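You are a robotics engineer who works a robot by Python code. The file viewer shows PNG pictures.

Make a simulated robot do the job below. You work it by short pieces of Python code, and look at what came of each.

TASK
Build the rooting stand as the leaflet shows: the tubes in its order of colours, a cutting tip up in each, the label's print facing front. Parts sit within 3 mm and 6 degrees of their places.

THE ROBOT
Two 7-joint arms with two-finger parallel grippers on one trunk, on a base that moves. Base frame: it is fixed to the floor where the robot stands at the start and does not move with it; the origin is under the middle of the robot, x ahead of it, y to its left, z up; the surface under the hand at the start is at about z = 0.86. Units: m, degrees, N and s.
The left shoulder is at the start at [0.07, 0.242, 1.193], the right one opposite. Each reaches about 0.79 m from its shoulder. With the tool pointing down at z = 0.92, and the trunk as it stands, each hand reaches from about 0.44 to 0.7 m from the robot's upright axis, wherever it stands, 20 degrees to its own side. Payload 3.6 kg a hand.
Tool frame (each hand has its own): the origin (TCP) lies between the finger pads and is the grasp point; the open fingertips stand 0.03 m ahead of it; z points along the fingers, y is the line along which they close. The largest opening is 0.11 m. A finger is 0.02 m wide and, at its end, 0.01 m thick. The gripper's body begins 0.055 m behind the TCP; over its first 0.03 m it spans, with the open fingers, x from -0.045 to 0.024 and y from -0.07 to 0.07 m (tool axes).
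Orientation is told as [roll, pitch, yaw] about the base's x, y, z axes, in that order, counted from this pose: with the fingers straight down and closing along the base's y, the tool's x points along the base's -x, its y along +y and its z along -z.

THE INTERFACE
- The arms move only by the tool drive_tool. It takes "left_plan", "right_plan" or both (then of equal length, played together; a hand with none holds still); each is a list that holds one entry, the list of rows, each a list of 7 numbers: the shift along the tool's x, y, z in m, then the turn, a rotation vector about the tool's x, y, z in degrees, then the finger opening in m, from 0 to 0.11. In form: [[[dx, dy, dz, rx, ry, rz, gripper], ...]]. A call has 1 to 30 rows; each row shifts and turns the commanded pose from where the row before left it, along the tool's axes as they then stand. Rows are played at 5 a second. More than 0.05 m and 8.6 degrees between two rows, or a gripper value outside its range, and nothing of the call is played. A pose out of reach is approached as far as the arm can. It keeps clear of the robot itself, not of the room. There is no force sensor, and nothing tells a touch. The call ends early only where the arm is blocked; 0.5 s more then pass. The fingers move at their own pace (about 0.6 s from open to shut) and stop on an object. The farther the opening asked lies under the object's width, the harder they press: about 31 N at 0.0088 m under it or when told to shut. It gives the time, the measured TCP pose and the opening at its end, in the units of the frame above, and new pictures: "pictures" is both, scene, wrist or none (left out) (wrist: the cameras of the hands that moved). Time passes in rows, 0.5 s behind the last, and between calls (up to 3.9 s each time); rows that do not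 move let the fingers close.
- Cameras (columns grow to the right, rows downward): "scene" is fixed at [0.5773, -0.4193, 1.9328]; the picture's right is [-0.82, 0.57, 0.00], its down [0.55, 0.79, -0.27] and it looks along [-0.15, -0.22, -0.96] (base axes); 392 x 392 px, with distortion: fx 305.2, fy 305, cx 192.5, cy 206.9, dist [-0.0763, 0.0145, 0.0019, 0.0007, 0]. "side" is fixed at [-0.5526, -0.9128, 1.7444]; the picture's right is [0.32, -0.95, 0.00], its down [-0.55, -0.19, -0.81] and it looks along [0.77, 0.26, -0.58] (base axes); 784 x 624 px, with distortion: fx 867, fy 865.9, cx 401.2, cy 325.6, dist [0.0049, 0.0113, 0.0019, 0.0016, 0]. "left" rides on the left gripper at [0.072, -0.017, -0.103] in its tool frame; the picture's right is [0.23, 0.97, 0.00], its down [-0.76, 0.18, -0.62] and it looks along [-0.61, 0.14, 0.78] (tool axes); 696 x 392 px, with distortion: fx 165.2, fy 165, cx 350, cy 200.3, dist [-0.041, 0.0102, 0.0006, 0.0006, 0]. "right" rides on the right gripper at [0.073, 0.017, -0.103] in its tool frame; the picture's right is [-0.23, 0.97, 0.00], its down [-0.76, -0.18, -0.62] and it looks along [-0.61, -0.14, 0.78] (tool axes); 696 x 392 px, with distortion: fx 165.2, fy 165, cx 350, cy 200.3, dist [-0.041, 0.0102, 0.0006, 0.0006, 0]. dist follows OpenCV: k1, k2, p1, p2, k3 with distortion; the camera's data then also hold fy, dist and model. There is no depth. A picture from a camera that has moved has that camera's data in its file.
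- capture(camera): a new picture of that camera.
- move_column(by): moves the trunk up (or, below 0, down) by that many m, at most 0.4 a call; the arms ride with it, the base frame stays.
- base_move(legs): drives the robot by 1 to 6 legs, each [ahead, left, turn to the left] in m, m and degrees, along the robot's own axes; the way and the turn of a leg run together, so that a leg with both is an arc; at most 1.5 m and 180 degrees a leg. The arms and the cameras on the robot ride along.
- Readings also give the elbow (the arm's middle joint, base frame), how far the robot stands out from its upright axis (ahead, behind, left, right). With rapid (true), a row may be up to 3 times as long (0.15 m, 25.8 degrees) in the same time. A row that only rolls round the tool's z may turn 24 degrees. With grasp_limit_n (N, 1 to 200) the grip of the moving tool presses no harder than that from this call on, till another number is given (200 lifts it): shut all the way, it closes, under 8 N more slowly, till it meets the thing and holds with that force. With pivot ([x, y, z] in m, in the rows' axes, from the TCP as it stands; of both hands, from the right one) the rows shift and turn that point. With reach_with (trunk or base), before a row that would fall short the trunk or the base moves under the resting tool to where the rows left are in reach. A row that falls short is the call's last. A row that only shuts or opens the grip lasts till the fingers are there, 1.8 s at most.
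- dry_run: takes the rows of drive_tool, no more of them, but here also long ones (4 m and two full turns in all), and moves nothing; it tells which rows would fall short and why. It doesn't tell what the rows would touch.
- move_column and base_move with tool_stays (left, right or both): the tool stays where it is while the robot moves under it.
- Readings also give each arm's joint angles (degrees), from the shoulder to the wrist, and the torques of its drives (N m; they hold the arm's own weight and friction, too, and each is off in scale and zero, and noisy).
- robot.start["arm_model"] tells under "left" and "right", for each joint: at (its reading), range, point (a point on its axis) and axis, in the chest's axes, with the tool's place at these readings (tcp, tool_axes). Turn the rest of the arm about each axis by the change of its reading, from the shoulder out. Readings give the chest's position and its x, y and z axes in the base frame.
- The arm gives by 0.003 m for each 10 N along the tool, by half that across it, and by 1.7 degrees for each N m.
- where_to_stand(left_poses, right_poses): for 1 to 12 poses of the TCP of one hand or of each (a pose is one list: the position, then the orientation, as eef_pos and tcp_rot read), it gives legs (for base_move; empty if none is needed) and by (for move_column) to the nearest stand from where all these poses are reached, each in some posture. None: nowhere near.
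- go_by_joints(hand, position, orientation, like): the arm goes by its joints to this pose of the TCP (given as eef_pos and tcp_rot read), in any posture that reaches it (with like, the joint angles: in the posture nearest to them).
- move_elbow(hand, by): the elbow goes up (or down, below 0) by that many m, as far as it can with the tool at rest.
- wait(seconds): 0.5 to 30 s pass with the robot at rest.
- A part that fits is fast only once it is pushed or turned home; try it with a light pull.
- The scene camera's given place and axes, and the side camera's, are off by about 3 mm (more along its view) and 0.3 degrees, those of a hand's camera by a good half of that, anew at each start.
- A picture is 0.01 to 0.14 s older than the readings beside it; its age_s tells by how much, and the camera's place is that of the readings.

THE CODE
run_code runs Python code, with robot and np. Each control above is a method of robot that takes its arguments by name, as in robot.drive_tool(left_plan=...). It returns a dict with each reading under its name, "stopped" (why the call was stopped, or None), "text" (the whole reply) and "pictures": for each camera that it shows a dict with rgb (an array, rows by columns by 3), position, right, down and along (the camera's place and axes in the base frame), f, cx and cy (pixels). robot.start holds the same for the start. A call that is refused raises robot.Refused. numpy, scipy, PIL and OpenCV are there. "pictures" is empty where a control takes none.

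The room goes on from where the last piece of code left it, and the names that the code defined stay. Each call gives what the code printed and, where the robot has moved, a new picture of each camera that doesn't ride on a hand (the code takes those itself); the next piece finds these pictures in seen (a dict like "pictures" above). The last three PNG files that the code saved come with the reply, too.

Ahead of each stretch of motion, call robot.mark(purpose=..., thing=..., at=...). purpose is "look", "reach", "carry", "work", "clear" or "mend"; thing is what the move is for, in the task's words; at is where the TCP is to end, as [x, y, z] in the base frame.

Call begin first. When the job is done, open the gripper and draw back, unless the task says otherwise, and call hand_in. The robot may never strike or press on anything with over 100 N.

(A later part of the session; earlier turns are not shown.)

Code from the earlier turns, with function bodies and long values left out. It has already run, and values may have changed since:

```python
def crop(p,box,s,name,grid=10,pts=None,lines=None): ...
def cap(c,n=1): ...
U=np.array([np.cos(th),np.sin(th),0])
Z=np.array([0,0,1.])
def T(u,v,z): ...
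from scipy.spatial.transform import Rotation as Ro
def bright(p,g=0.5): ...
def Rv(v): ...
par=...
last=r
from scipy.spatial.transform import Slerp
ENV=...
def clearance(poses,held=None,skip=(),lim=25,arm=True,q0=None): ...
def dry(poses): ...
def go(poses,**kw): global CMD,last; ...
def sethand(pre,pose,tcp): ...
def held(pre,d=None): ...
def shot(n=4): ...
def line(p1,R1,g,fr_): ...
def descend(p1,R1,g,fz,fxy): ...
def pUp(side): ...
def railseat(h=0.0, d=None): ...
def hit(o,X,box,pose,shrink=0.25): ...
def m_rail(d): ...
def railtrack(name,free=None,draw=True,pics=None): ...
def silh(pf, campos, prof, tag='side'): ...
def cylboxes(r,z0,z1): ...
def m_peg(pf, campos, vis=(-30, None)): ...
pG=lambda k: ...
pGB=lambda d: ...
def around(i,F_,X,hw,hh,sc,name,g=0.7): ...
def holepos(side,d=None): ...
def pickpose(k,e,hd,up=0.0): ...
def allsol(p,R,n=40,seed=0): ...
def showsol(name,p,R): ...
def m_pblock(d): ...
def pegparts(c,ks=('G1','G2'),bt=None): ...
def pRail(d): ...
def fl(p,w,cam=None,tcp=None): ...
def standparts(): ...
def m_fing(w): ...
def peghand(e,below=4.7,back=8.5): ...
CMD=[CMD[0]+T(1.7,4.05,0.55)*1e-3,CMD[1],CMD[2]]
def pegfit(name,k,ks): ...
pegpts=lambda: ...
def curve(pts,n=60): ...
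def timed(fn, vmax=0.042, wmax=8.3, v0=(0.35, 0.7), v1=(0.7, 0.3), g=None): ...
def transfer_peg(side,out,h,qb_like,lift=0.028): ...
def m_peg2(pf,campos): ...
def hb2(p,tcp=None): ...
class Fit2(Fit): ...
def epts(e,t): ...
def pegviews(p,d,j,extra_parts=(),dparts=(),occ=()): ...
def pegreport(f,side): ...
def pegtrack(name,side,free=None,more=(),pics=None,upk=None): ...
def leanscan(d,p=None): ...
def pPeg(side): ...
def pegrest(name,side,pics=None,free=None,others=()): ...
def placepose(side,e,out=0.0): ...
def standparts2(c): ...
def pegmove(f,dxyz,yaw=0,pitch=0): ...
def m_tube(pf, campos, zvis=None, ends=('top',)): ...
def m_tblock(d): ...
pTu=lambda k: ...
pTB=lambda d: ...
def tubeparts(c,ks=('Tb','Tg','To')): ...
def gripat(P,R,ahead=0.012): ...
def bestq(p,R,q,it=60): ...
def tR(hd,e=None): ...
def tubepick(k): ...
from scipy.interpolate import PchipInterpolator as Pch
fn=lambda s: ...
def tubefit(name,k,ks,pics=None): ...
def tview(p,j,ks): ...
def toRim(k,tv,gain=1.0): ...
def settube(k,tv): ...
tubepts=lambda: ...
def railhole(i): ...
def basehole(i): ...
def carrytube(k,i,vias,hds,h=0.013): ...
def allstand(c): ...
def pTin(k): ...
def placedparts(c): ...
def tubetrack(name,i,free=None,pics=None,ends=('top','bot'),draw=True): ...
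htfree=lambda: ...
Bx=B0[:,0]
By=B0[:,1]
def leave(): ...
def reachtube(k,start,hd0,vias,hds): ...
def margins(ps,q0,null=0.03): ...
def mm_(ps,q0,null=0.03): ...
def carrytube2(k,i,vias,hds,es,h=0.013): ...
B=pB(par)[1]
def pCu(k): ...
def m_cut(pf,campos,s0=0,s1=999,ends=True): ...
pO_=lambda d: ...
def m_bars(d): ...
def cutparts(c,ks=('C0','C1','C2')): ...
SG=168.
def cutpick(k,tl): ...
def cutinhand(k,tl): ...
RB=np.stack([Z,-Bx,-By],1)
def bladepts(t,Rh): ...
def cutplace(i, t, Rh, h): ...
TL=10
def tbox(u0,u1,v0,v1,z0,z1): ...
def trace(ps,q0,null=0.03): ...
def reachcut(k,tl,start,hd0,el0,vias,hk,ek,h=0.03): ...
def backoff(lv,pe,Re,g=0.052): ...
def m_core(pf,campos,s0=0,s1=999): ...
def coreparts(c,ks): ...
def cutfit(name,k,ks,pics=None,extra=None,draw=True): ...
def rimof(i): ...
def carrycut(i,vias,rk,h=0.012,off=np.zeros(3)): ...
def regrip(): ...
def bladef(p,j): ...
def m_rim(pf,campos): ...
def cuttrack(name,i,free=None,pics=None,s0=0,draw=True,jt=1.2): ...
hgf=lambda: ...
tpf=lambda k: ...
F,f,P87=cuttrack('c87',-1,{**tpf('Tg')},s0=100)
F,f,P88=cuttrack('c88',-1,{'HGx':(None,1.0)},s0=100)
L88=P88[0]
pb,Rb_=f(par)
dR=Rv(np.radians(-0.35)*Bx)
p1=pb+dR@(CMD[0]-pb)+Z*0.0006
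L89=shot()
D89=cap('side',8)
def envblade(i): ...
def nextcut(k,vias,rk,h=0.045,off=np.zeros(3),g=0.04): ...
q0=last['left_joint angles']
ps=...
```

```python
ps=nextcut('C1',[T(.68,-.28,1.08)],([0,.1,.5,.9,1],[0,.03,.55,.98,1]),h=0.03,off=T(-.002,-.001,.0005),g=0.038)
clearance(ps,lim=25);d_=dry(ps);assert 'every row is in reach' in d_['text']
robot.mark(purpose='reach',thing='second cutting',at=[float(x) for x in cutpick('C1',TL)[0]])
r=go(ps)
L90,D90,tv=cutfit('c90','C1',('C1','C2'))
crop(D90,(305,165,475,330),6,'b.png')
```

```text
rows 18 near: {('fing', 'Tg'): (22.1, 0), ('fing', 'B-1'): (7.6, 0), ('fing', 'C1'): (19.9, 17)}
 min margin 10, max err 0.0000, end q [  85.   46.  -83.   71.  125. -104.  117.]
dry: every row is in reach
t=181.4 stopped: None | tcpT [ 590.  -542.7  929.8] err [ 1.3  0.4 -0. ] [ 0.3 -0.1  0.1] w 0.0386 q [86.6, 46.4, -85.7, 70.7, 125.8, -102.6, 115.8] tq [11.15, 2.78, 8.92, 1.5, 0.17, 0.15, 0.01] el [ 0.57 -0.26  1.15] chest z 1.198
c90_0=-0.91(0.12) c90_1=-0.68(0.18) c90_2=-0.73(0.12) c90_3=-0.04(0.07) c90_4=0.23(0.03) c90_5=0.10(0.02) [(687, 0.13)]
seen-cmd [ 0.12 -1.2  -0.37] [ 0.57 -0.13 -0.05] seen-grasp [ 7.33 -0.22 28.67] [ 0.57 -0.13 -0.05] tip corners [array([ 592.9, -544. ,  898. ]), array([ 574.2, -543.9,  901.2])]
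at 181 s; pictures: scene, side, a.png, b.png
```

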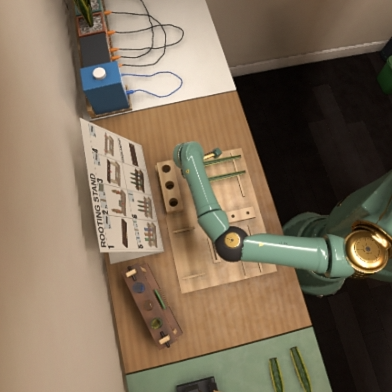

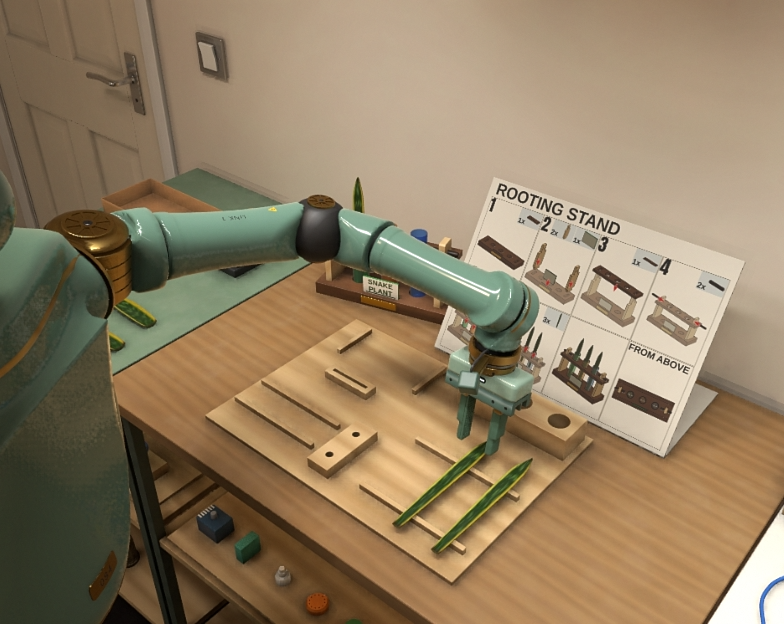

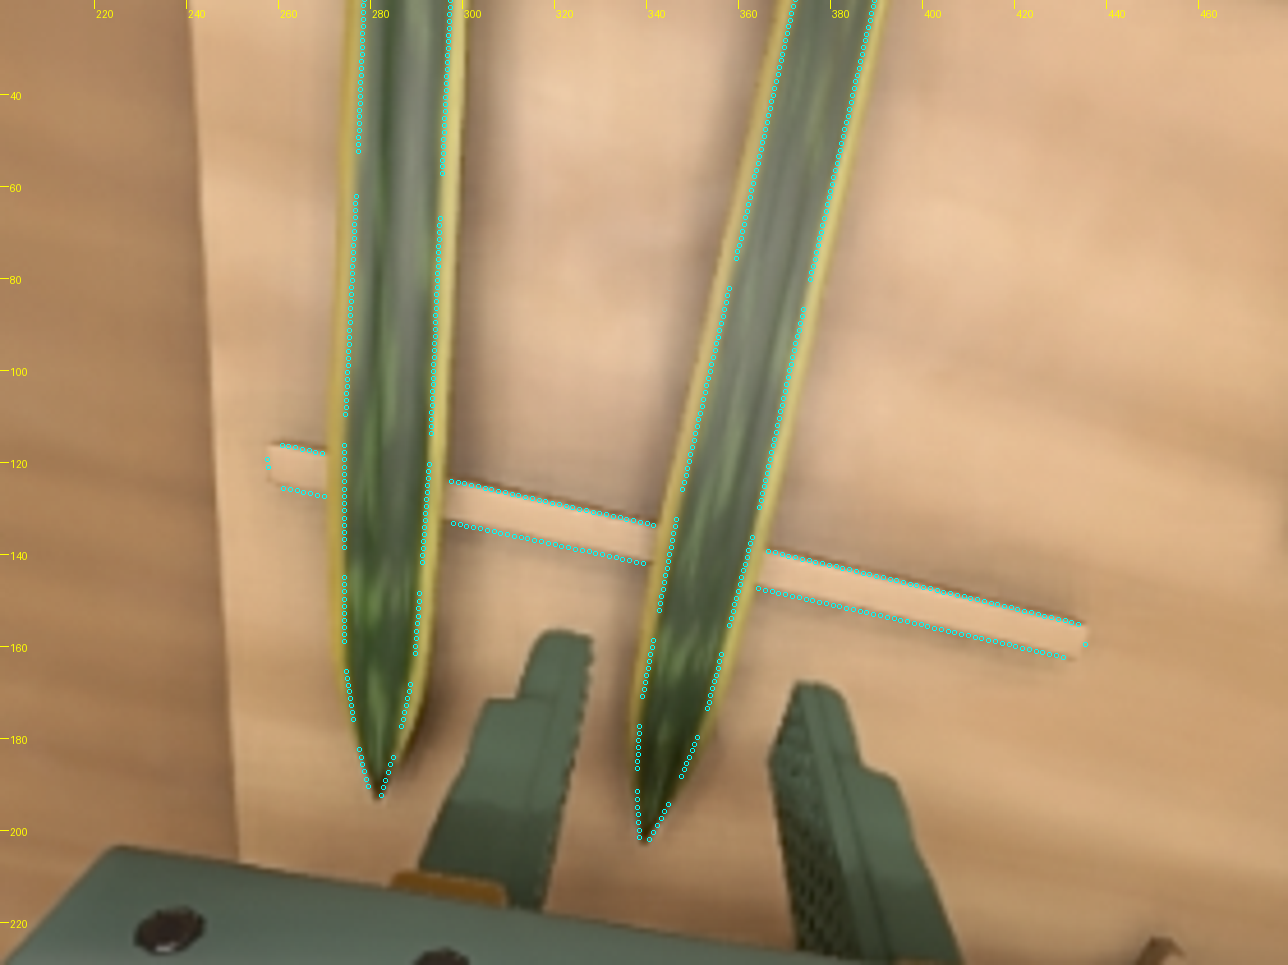

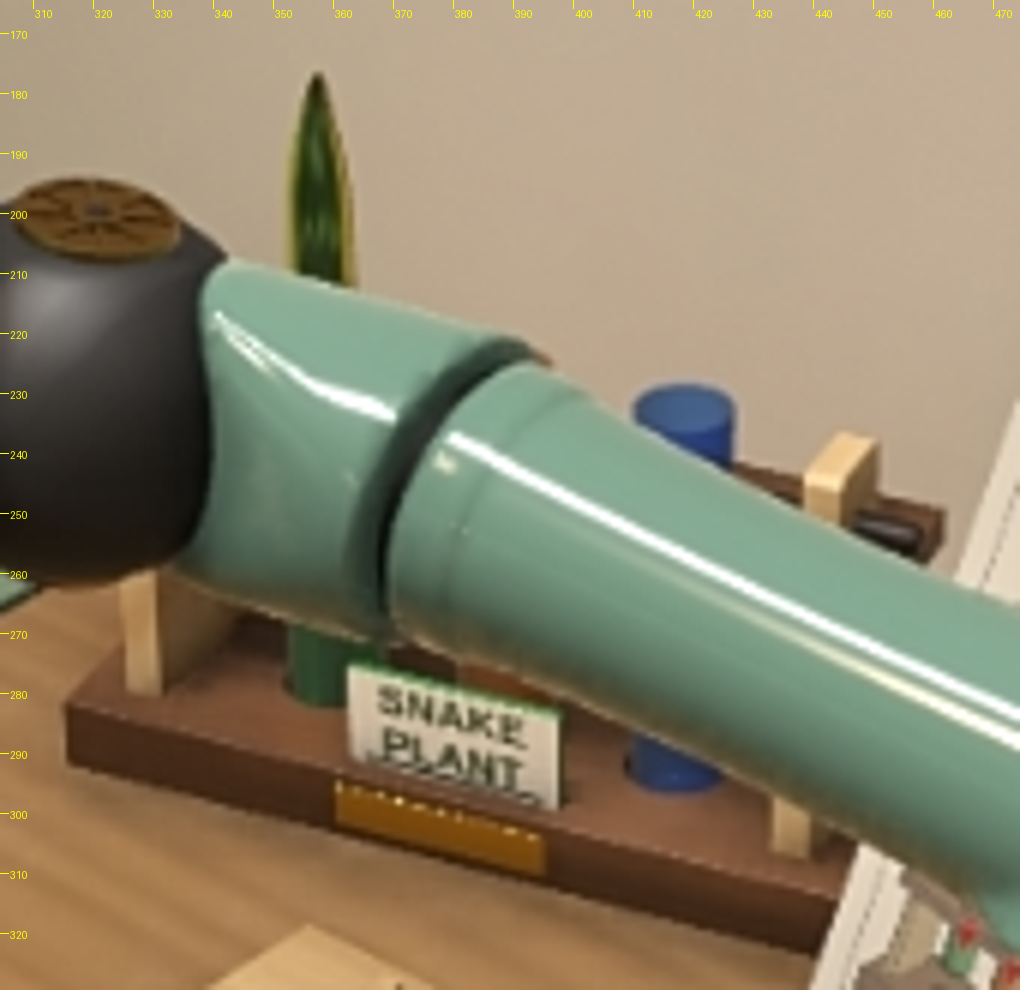

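```python
pp,Rp=cutpick('C1',TL)
off=tv[0]-CMD[0];dR=Rv(-Ro.from_matrix(tv[1]@CMD[1].T).as_rotvec()*0.7)
ps=line(pp-off+U*0.0006,dR@Rp,0.038,[0.25,0.62,0.88,1]);r=go(ps)
L91,D91,tv=cutfit('c91','C1',('C1','C2'))
```

```text
t=182.5 stopped: None | tcpT [ 582.5 -543.1  900.9] err [ 0.6 -0.3 -0.3] [ 0.11 -0.09 -0.04] w 0.0386 q [83.1, 45.9, -85.4, 71.0, 122.2, -97.9, 114.2] tq [11.07, 3.08, 8.83, 1.35, 0.16, 0.14, 0.03] el [ 0.57 -0.26  1.14] chest z 1.1979
c91_0=-1.36(0.08) c91_1=-0.86(0.13) c91_2=0.22(0.08) c91_3=0.02(0.05) c91_4=0.22(0.02) c91_5=-0.00(0.02) [(761, 0.16)]
seen-cmd [-1.34 -1.91 -1.26] [ 0.5  -0.13  0.  ] seen-grasp [-0.86 -0.71 -0.89] [ 0.1  -0.04  0.04] tip corners [array([ 584.7, -544.7,  868.4]), array([ 566. , -544.7,  871.7])]
at 183 s; pictures: scene, side, a.png
```

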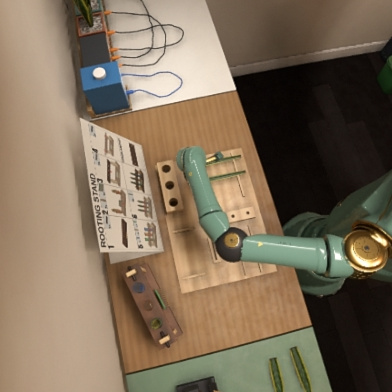

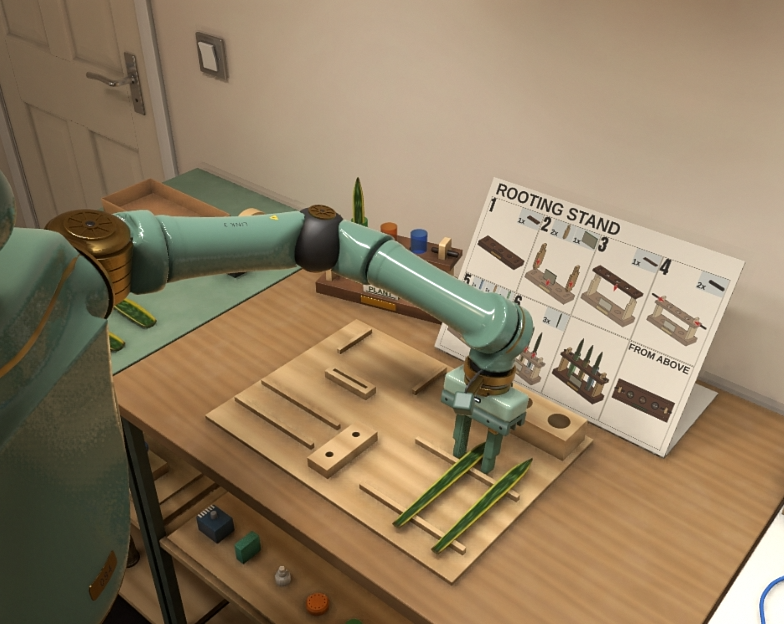

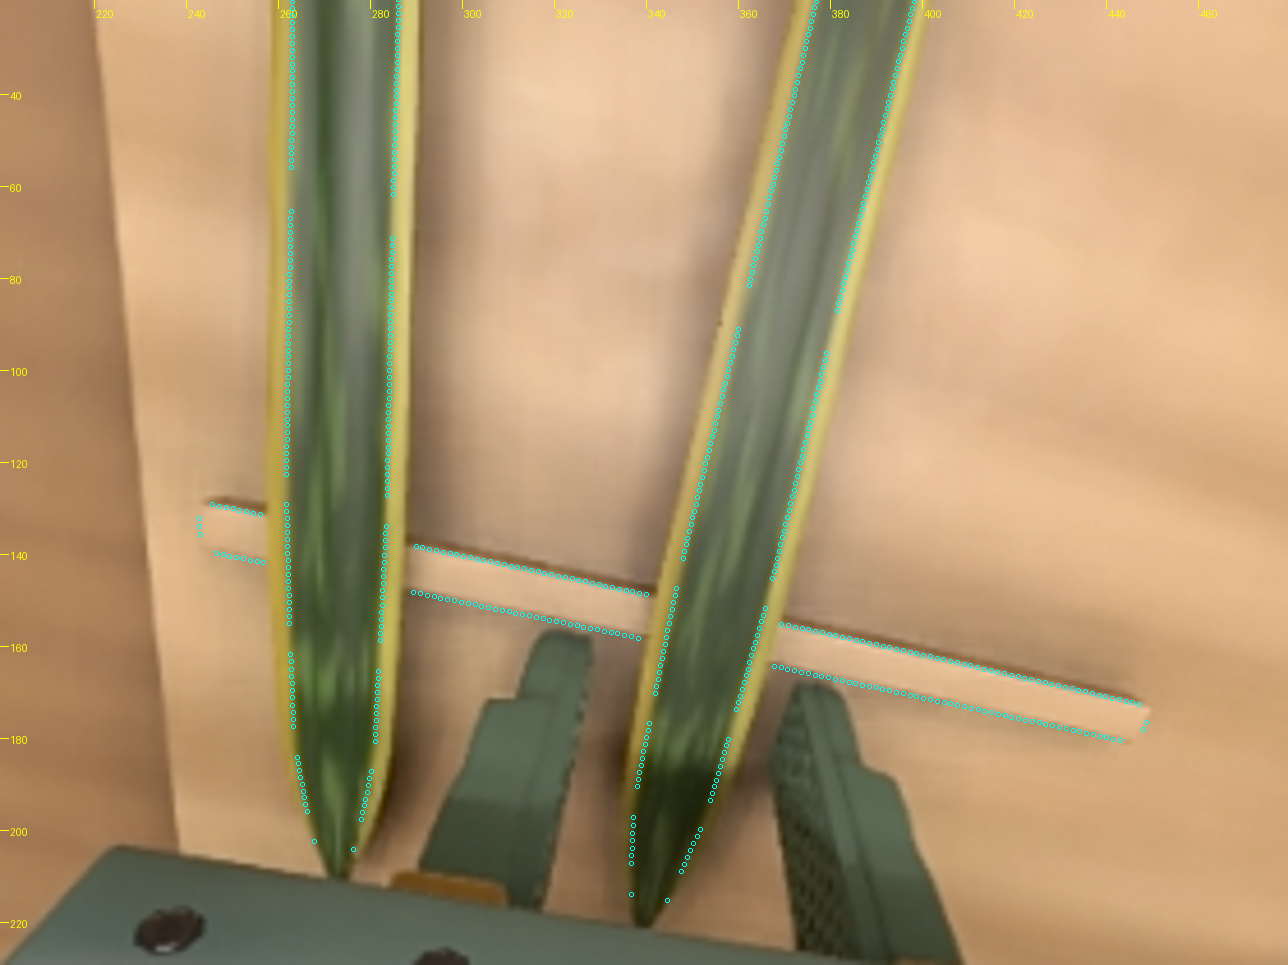

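```python
r=go([(CMD[0],CMD[1],0.0)],grasp_limit_n=12)
L92,D92,tv=cutfit('c92','C1',('C1','C2'),extra={'C1v':(None,1),'C1h':(None,1),'C1u':(None,0.3)})
sethand('HC',pCu('C1')(par),tv);print(held('HC'));regrip()
q0=last['left_joint angles'];cpts=bladepts(*held('HC'))
ps=carrycut(0,[T(.63,-.45,1.08),T(.71,-.31,1.15)],([0,.1,.5,.85,1],[0,.05,.6,.98,1]),h=0.014);pe=ps[-1];down=[(pe[0]-Z*z,pe[1],0.0) for z in(0.03,0.06,0.09,0.12,0.15)]
print(trace(ps+down,q0).astype(int)[::2]);clearance(ps,held=cpts,skip=('C1',),lim=45);clearance(down,lim=40,arm=False)
```

```text
t=184.2 stopped: None | tcpT [ 580.6 -542.3  900.6] err [-1.3  0.6 -0.6] [ 0.2  -0.19 -0.05] w 0.0204 q [83.1, 45.9, -85.4, 71.1, 122.3, -98.0, 114.3] tq [11.6, 2.26, 8.58, 1.11, 0.24, -0.04, 0.05] el [ 0.57 -0.26  1.14] chest z 1.1979
c92_0=-0.63(0.19) c92_1=0.08(0.14) c92_2=-0.33(0.11) c92_3=-0.06(0.05) c92_4=0.14(0.05) c92_5=0.04(0.03) C1v=-542.11(0.12) C1h=-0.67(0.05) C1u=409.44(0.29) [(763, 0.13)]
seen-cmd [-1.7  -1.22 -1.02] [ 0.46 -0.12  0.05] seen-grasp [-1.2   0.04 -0.65] [ 0.06 -0.03  0.5 ] tip corners [array([ 584.3, -544.1,  868.7]), array([ 565.6, -544. ,  871.9])]
(array([0.1644, 0.0015, 0.0511]), array([[-0.9849, -0.0088,  0.1731],
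       [-0.0088,  1.    ,  0.001 ],
       [-0.1731, -0.0005, -0.9849]]))
[[  83   46  -85   72  122  -98  115   42  113]
 [  86   47  -85   73  125 -102  117   39  114]
 [  93   51  -86   80  128 -109  125   36  118]
 [ 101   58  -89   89  130 -117  132   34  121]
 [ 109   65  -93   99  127 -125  140   32  122]
 [ 116   73  -96  108  123 -134  146   26  123]
 [ 121   81  -98  116  116 -144  149   20  122]
 [ 122   90  -97  123  105 -148  146   16  120]
 [ 120   99  -95  128   84 -142  136   16  119]
 [ 116  106  -95  125   56 -122  121   19  117]
 [ 113  107  -95  119   46 -109  115   25  118]
 [ 109  108  -99  118   42 -106  120   26  118]
 [ 104  107 -106  116   35 -103  131   28  118]
 [  99  103 -114  113   31 -102  143   29  118]]
rows 22 near: {('fing', 'table'): (12.8, 0), ('fing', 'tray'): (6.3, 0), ('fing', 'bar2'): (3.8, 0), ('fing', 'C2'): (41.0, 0), ('held', 'table'): (20.2, 0), ('held', 'tray'): (13.7, 0), ('held', 'tblock'): (32.9, 0), ('held', 'bar1'): (4.3, 0), ('held', 'bar2'): (4.0, 0), ('held', 'C2'): (43.4, 0), ('held', 'To'): (14.0, 21), ('held', 'Tb'): (39.3, 21), ('held', 'Tg'): (39.7, 21), ('held', 'B-1'): (37.6, 21)}
 min margin 16, max err 0.0000, end q [  98.  107.  -85.  117.   47. -106.  119.]
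rows 5 near: {('fing', 'B-1'): (30.6, 3), ('fing', 'Tb'): (35.0, 4), ('fing', 'Tg'): (35.4, 4), ('fing', 'To'): (19.6, 4)}
at 184 s; pictures: scene, side, a.png
```

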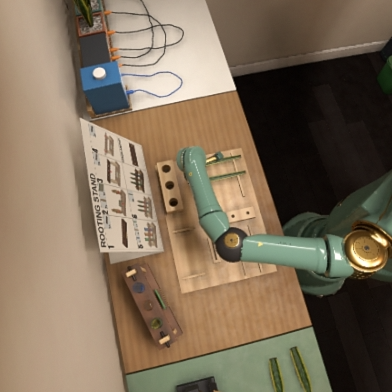

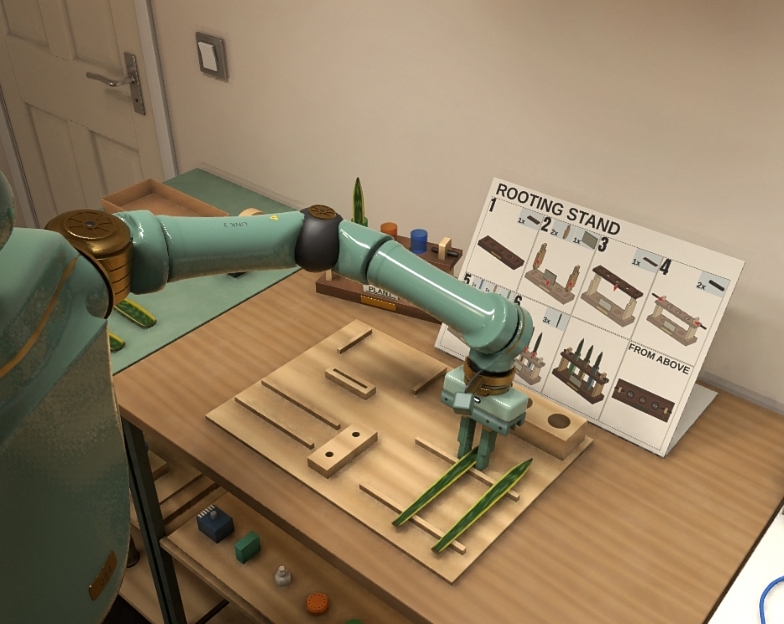

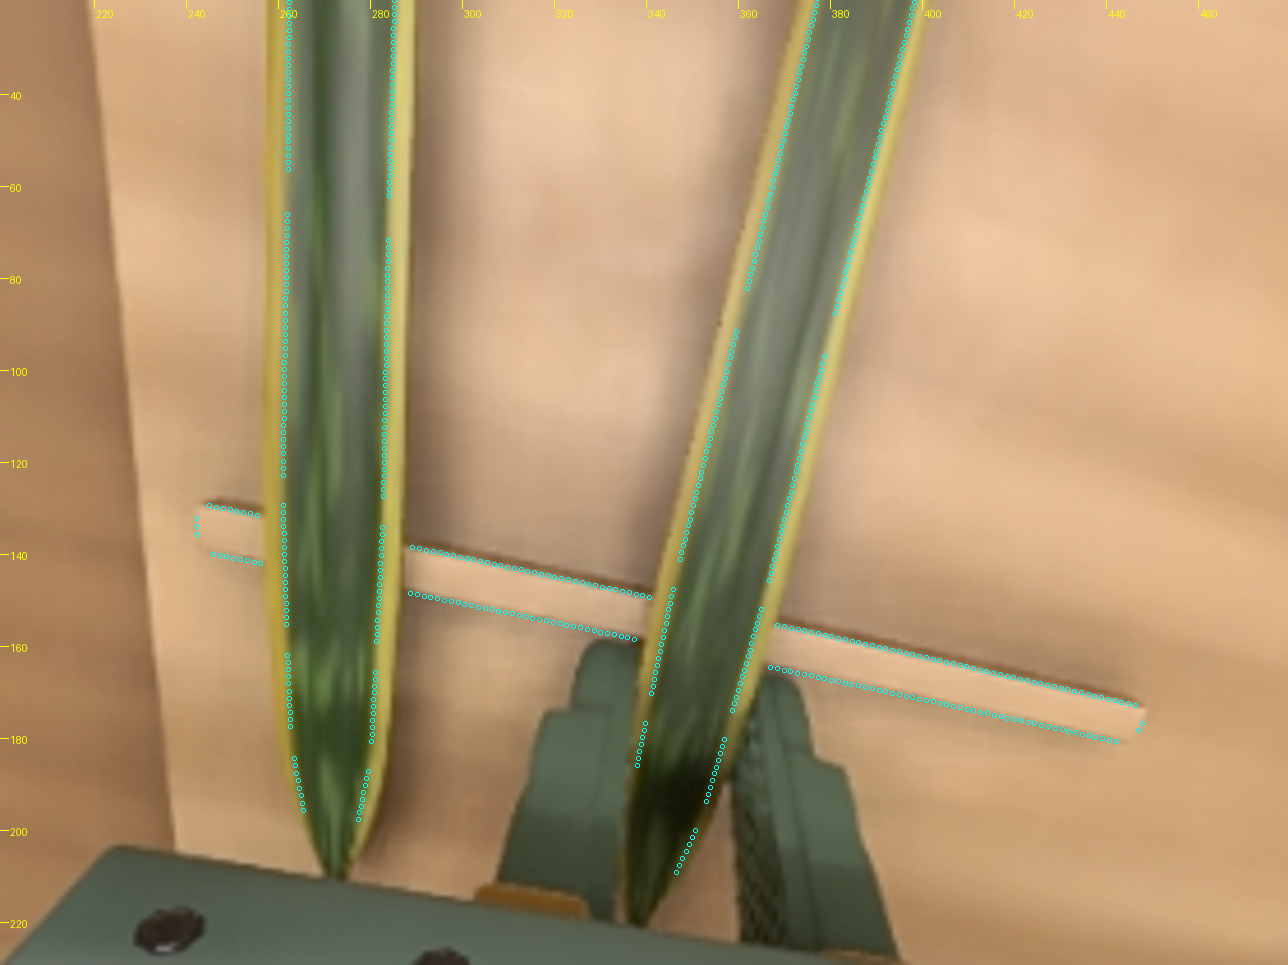

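```python
par['HCc']=-0.3;t_,Rh_=held('HC');c_=np.array([par['HGx'],par['HGy'],par['HGz']])-Rh_[:,0]*SG;par.update(HCx=c_[0],HCy=c_[1],HCz=c_[2]);print(held('HC'));regrip()
ps=carrycut(0,[T(.63,-.45,1.08),T(.71,-.31,1.15)],([0,.1,.5,.85,1],[0,.05,.6,.98,1]),h=0.015)
d_=dry(ps);assert 'every row is in reach' in d_['text']
robot.mark(purpose='carry',thing='second cutting',at=[float(x) for x in ps[-1][0]-Z*0.151])
r=go(ps);ENV.pop('C1')
F,f,P93=cuttrack('c93',0,{**hgf(),**tpf('To')})
```

```text
(array([0.1644, 0.0006, 0.0511]), array([[-0.9849, -0.0036,  0.1731],
       [-0.0036,  1.    ,  0.0001],
       [-0.1731, -0.0005, -0.9849]]))
dry: every row is in reach
t=189.0 stopped: None | tcpT [ 815.2 -165.5 1193. ] err [ 1.6 -1.5  0.2] [0.11 0.17 0.22] w 0.0203 q [114.6, 106.8, -96.5, 117.0, 45.1, -108.4, 113.9] tq [2.36, -5.64, 10.03, 1.1, -0.83, -0.45, 0.02] el [0.52 0.04 1.17] chest z 1.1983
c93_0=0.98(0.57) c93_1=-1.72(0.86) c93_2=-1.38(0.76) c93_3=0.04(0.11) c93_4=-0.04(0.11) c93_5=0.04(0.09) HGx=-0.95(0.27) HGy=0.08(0.05) HGz=22.28(0.24) HGa=0.56(0.38) HGb=-0.37(0.21) HGc=0.37(0.08) ToPx=0.61(0.37) ToPy=-0.20(0.64) ToPa=0.21(0.41) ToPb=0.53(0.24) ToPh=124.45(0.42) [(185, 0.19), (802, 0.18)]
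butt-rim [-0.94  0.1  12.72] butt-floor [  0.33  -0.4  150.71] axis at rim [-1.06  0.2 ] lean [ 0.55 -0.45] yaw -0.37 butt z 1019.4
seen-cmd [ 1.62 -2.05 -2.52] [0.08 0.28 0.25]
at 189 s; pictures: scene, side, a.png, b.png, c.png
```

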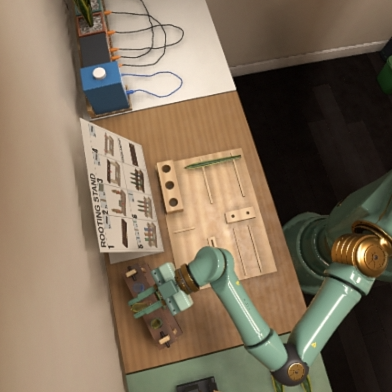

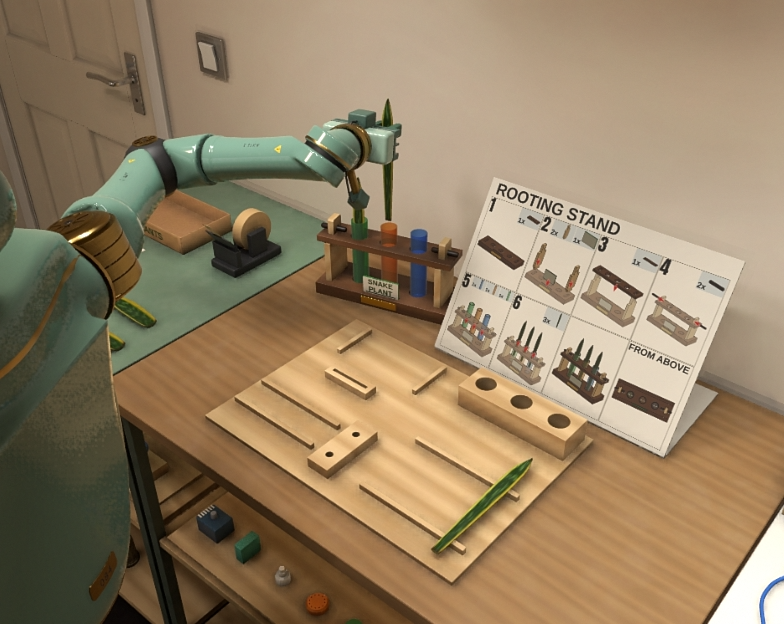

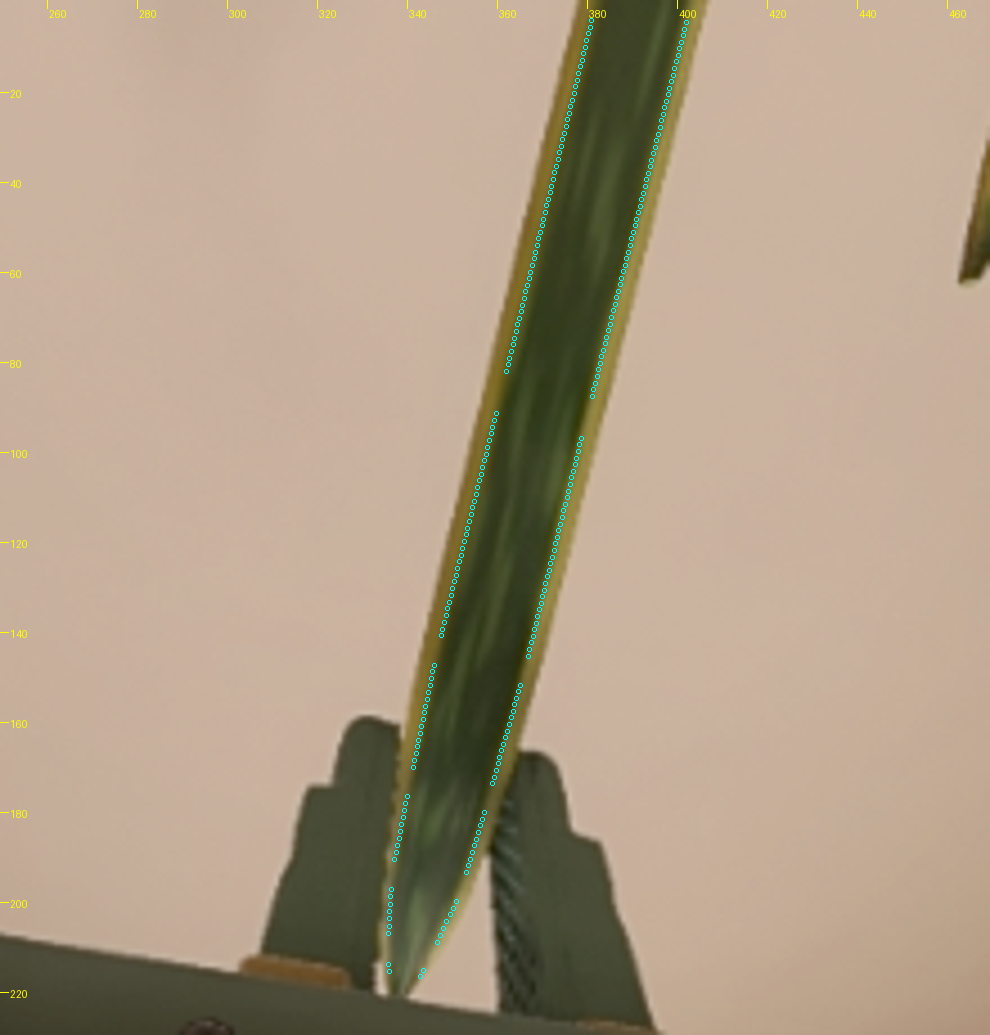

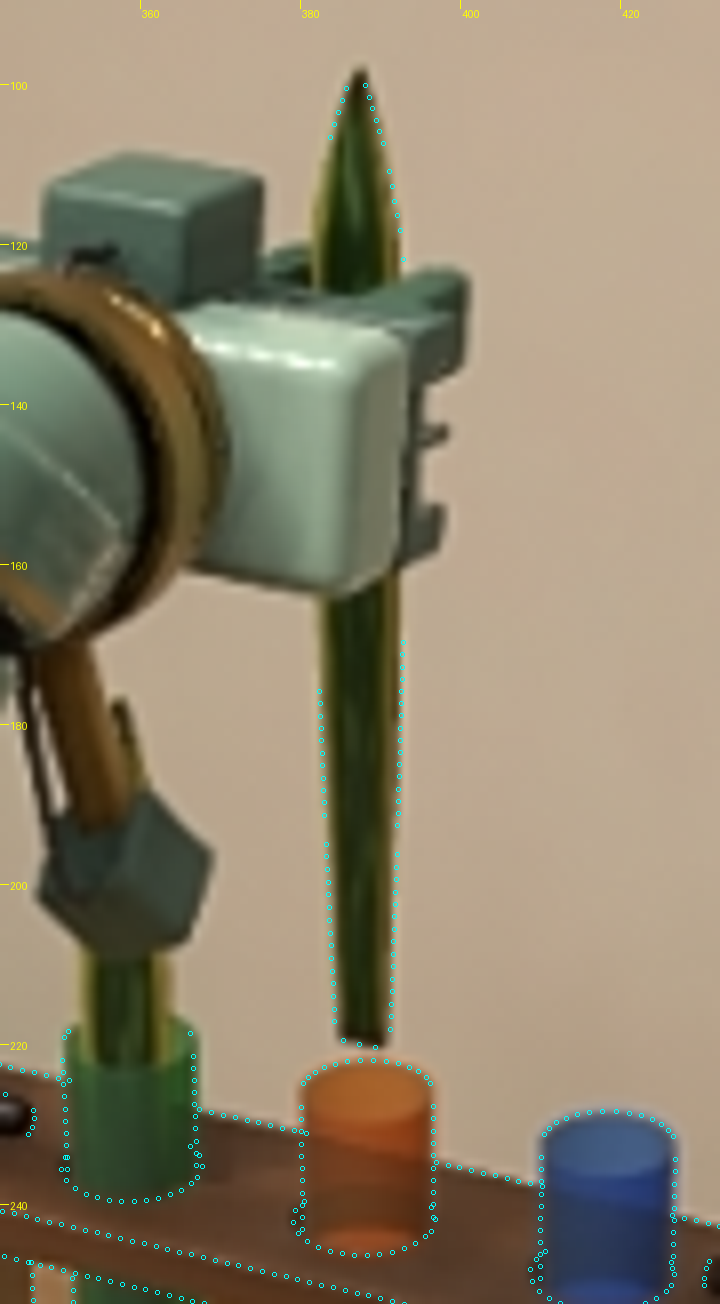

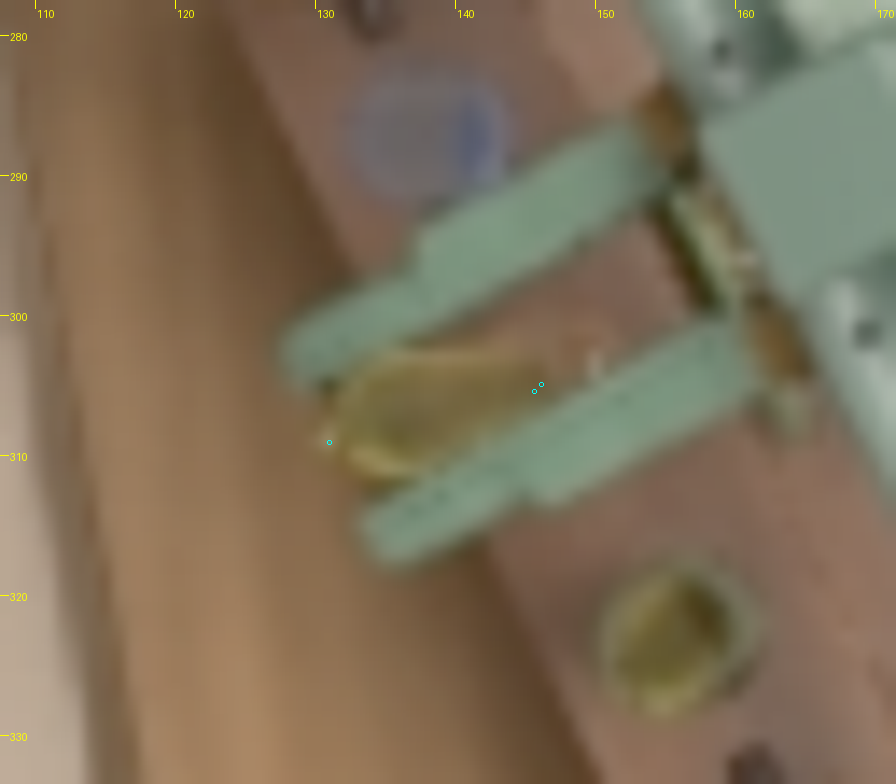

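```python
pb,Rb_=f(par);c=pb+Z*0.11
dR=Rv(np.radians(-0.25)*Bx+np.radians(-0.25)*By);print((B.T@dR@Rb_[:,0]*57.3)[:2])
p1=c+dR@(CMD[0]-c)-Z*0.129+Bx*0.0004-By*0.0003
ps=descend(p1,dR@CMD[1],0.0,[0.03,0.11,0.25,0.43,0.62,0.79,0.91,0.975,1],[.2,.5,.8,1,1,1,1,1,1]);r=go(ps)
F,f,P94=cuttrack('c94',0,{**tpf('To')},s0=100)
```

```text
[ 0.2963 -0.2015]
t=191.1 stopped: None | tcpT [ 811.8 -166.3 1063.6] err [-1.8 -2.2 -0.3] [-0.08  0.05  0.36] w 0.0203 q [107.2, 105.7, -115.2, 115.0, 32.2, -103.0, 135.9] tq [2.14, -3.52, 9.2, 1.2, -0.91, -0.72, 0.05] el [0.52 0.04 1.17] chest z 1.1947
c94_0=0.35(0.12) c94_1=-1.23(0.10) c94_2=-2.70(0.08) c94_3=-0.27(0.05) c94_4=-0.07(0.03) c94_5=-0.12(0.02) ToPx=0.96(0.26) ToPy=-0.66(0.54) ToPa=1.32(0.35) ToPb=0.61(0.14) ToPh=124.49(0.08) [(1161, 0.29), (475, 0.21)]
butt-rim [  -0.42    1.07 -115.86] butt-floor [ 1.04 -2.1  22.1 ] axis at rim [-0.59  0.27] lean [-0.08 -0.4 ] yaw -0.48 butt z 890.8
seen-cmd [ 0.63 -3.76 -2.15] [ 0.27 -0.1   0.13]
at 191 s; pictures: scene, side, a.png, b.png, c.png
```

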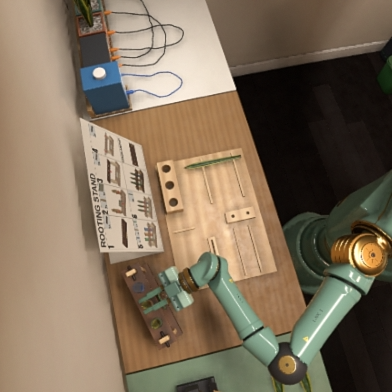

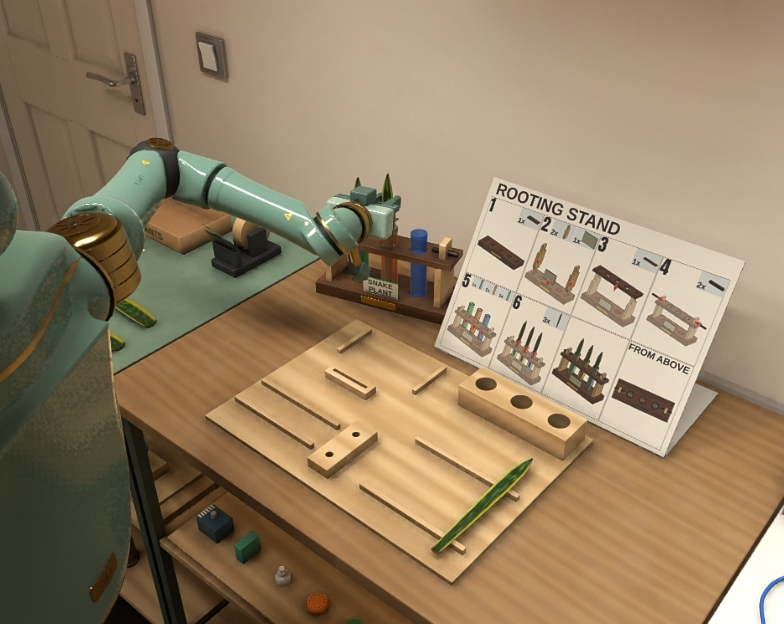

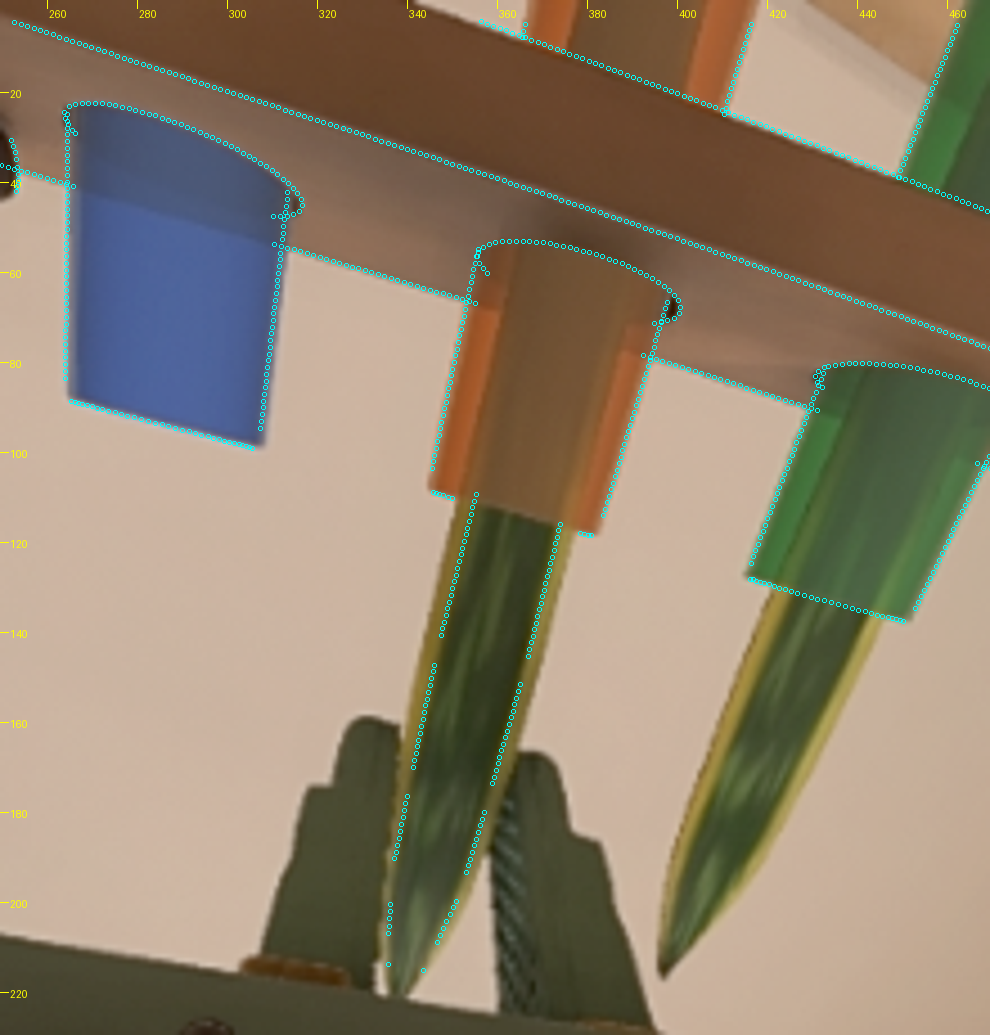

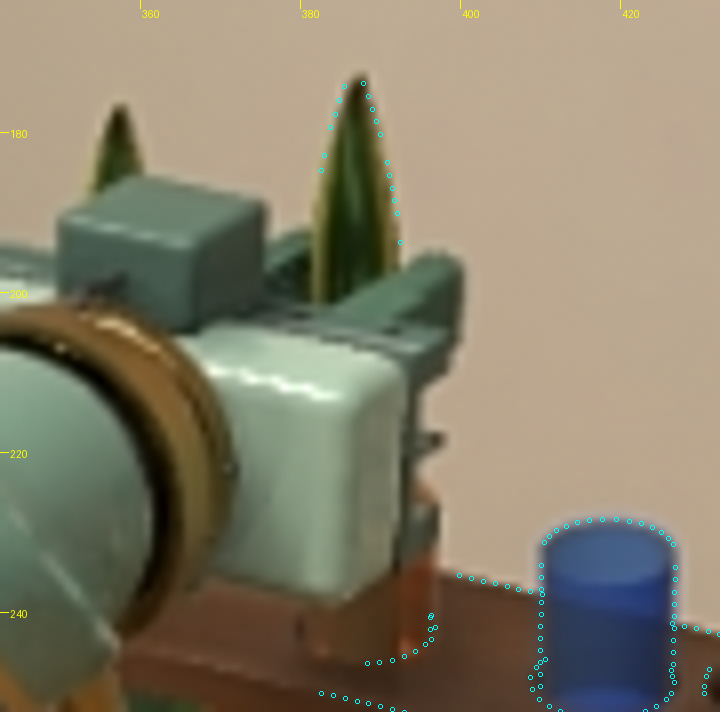

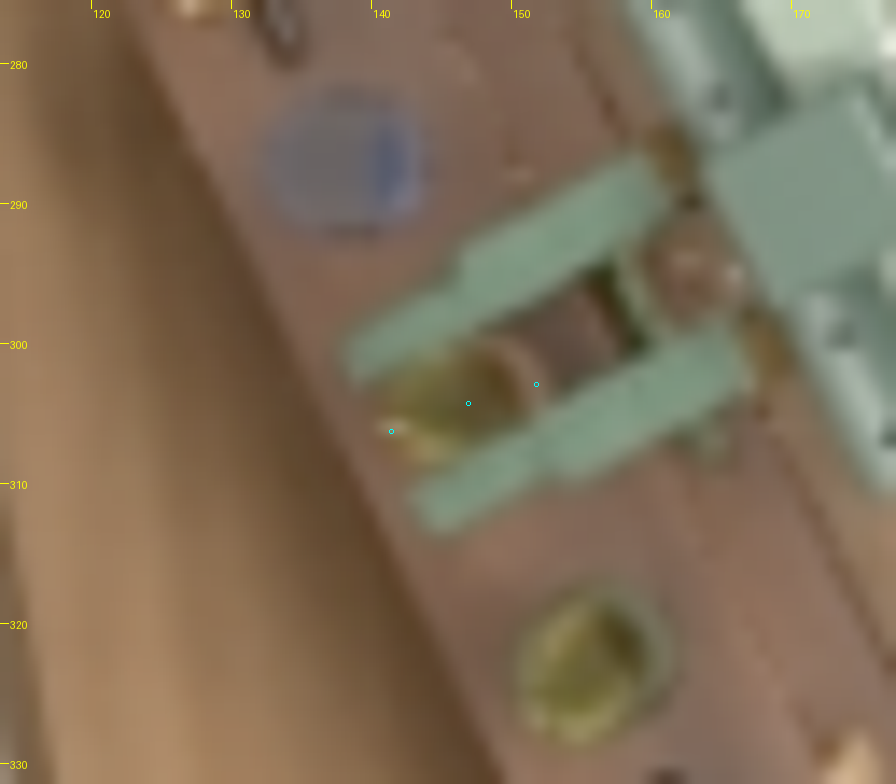

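```python
pb,Rb_=f(par);c=pb+Z*0.11;dR=Rv(np.radians(-0.15)*Bx)
p1=c+dR@(CMD[0]-c)-Z*0.0203+By*0.0011-Bx*0.0004
ps=descend(p1,dR@CMD[1],0.0,[0.2,0.5,0.76,0.92,1],[0.7,1,1,1,1]);r=go(ps)
F,f,P95=cuttrack('c95',0,{**tpf('To'),'tr':(14.6,0.3)},s0=100)
print('butt-basehole',(B.T@(f(par)[0]-basehole(0))*1e3).round(2))
```

```text
t=192.4 stopped: None | tcpT [ 815.  -163.9 1043.6] err [ 0.2 -0.6 -0.1] [-0.   -0.19  0.16] w 0.0203 q [105.6, 104.4, -117.8, 113.0, 30.5, -101.8, 139.5] tq [2.27, -3.18, 9.3, 0.91, -0.83, -0.83, 0.01] el [0.52 0.03 1.17] chest z 1.1948
c95_0=1.30(0.11) c95_1=0.04(0.08) c95_2=-1.74(0.05) c95_3=-0.07(0.04) c95_4=-0.24(0.03) c95_5=-0.33(0.02) ToPx=1.32(0.15) ToPy=-1.09(0.44) ToPa=-0.10(0.37) ToPb=0.05(0.10) ToPh=124.34(0.09) tr=14.78(0.03) [(1567, 0.24), (415, 0.17)]
butt-rim [  -0.13    1.   -135.23] butt-floor [-0.01  1.24  2.77] axis at rim [-0.35  0.55] lean [-0.1  -0.19] yaw -0.73 butt z 871.4
seen-cmd [ 0.33 -1.84 -1.3 ] [ 0.21 -0.11 -0.12]
butt-basehole [  1.3    0.12 -10.89]
at 192 s; pictures: scene, side, a.png, b.png, c.png
```

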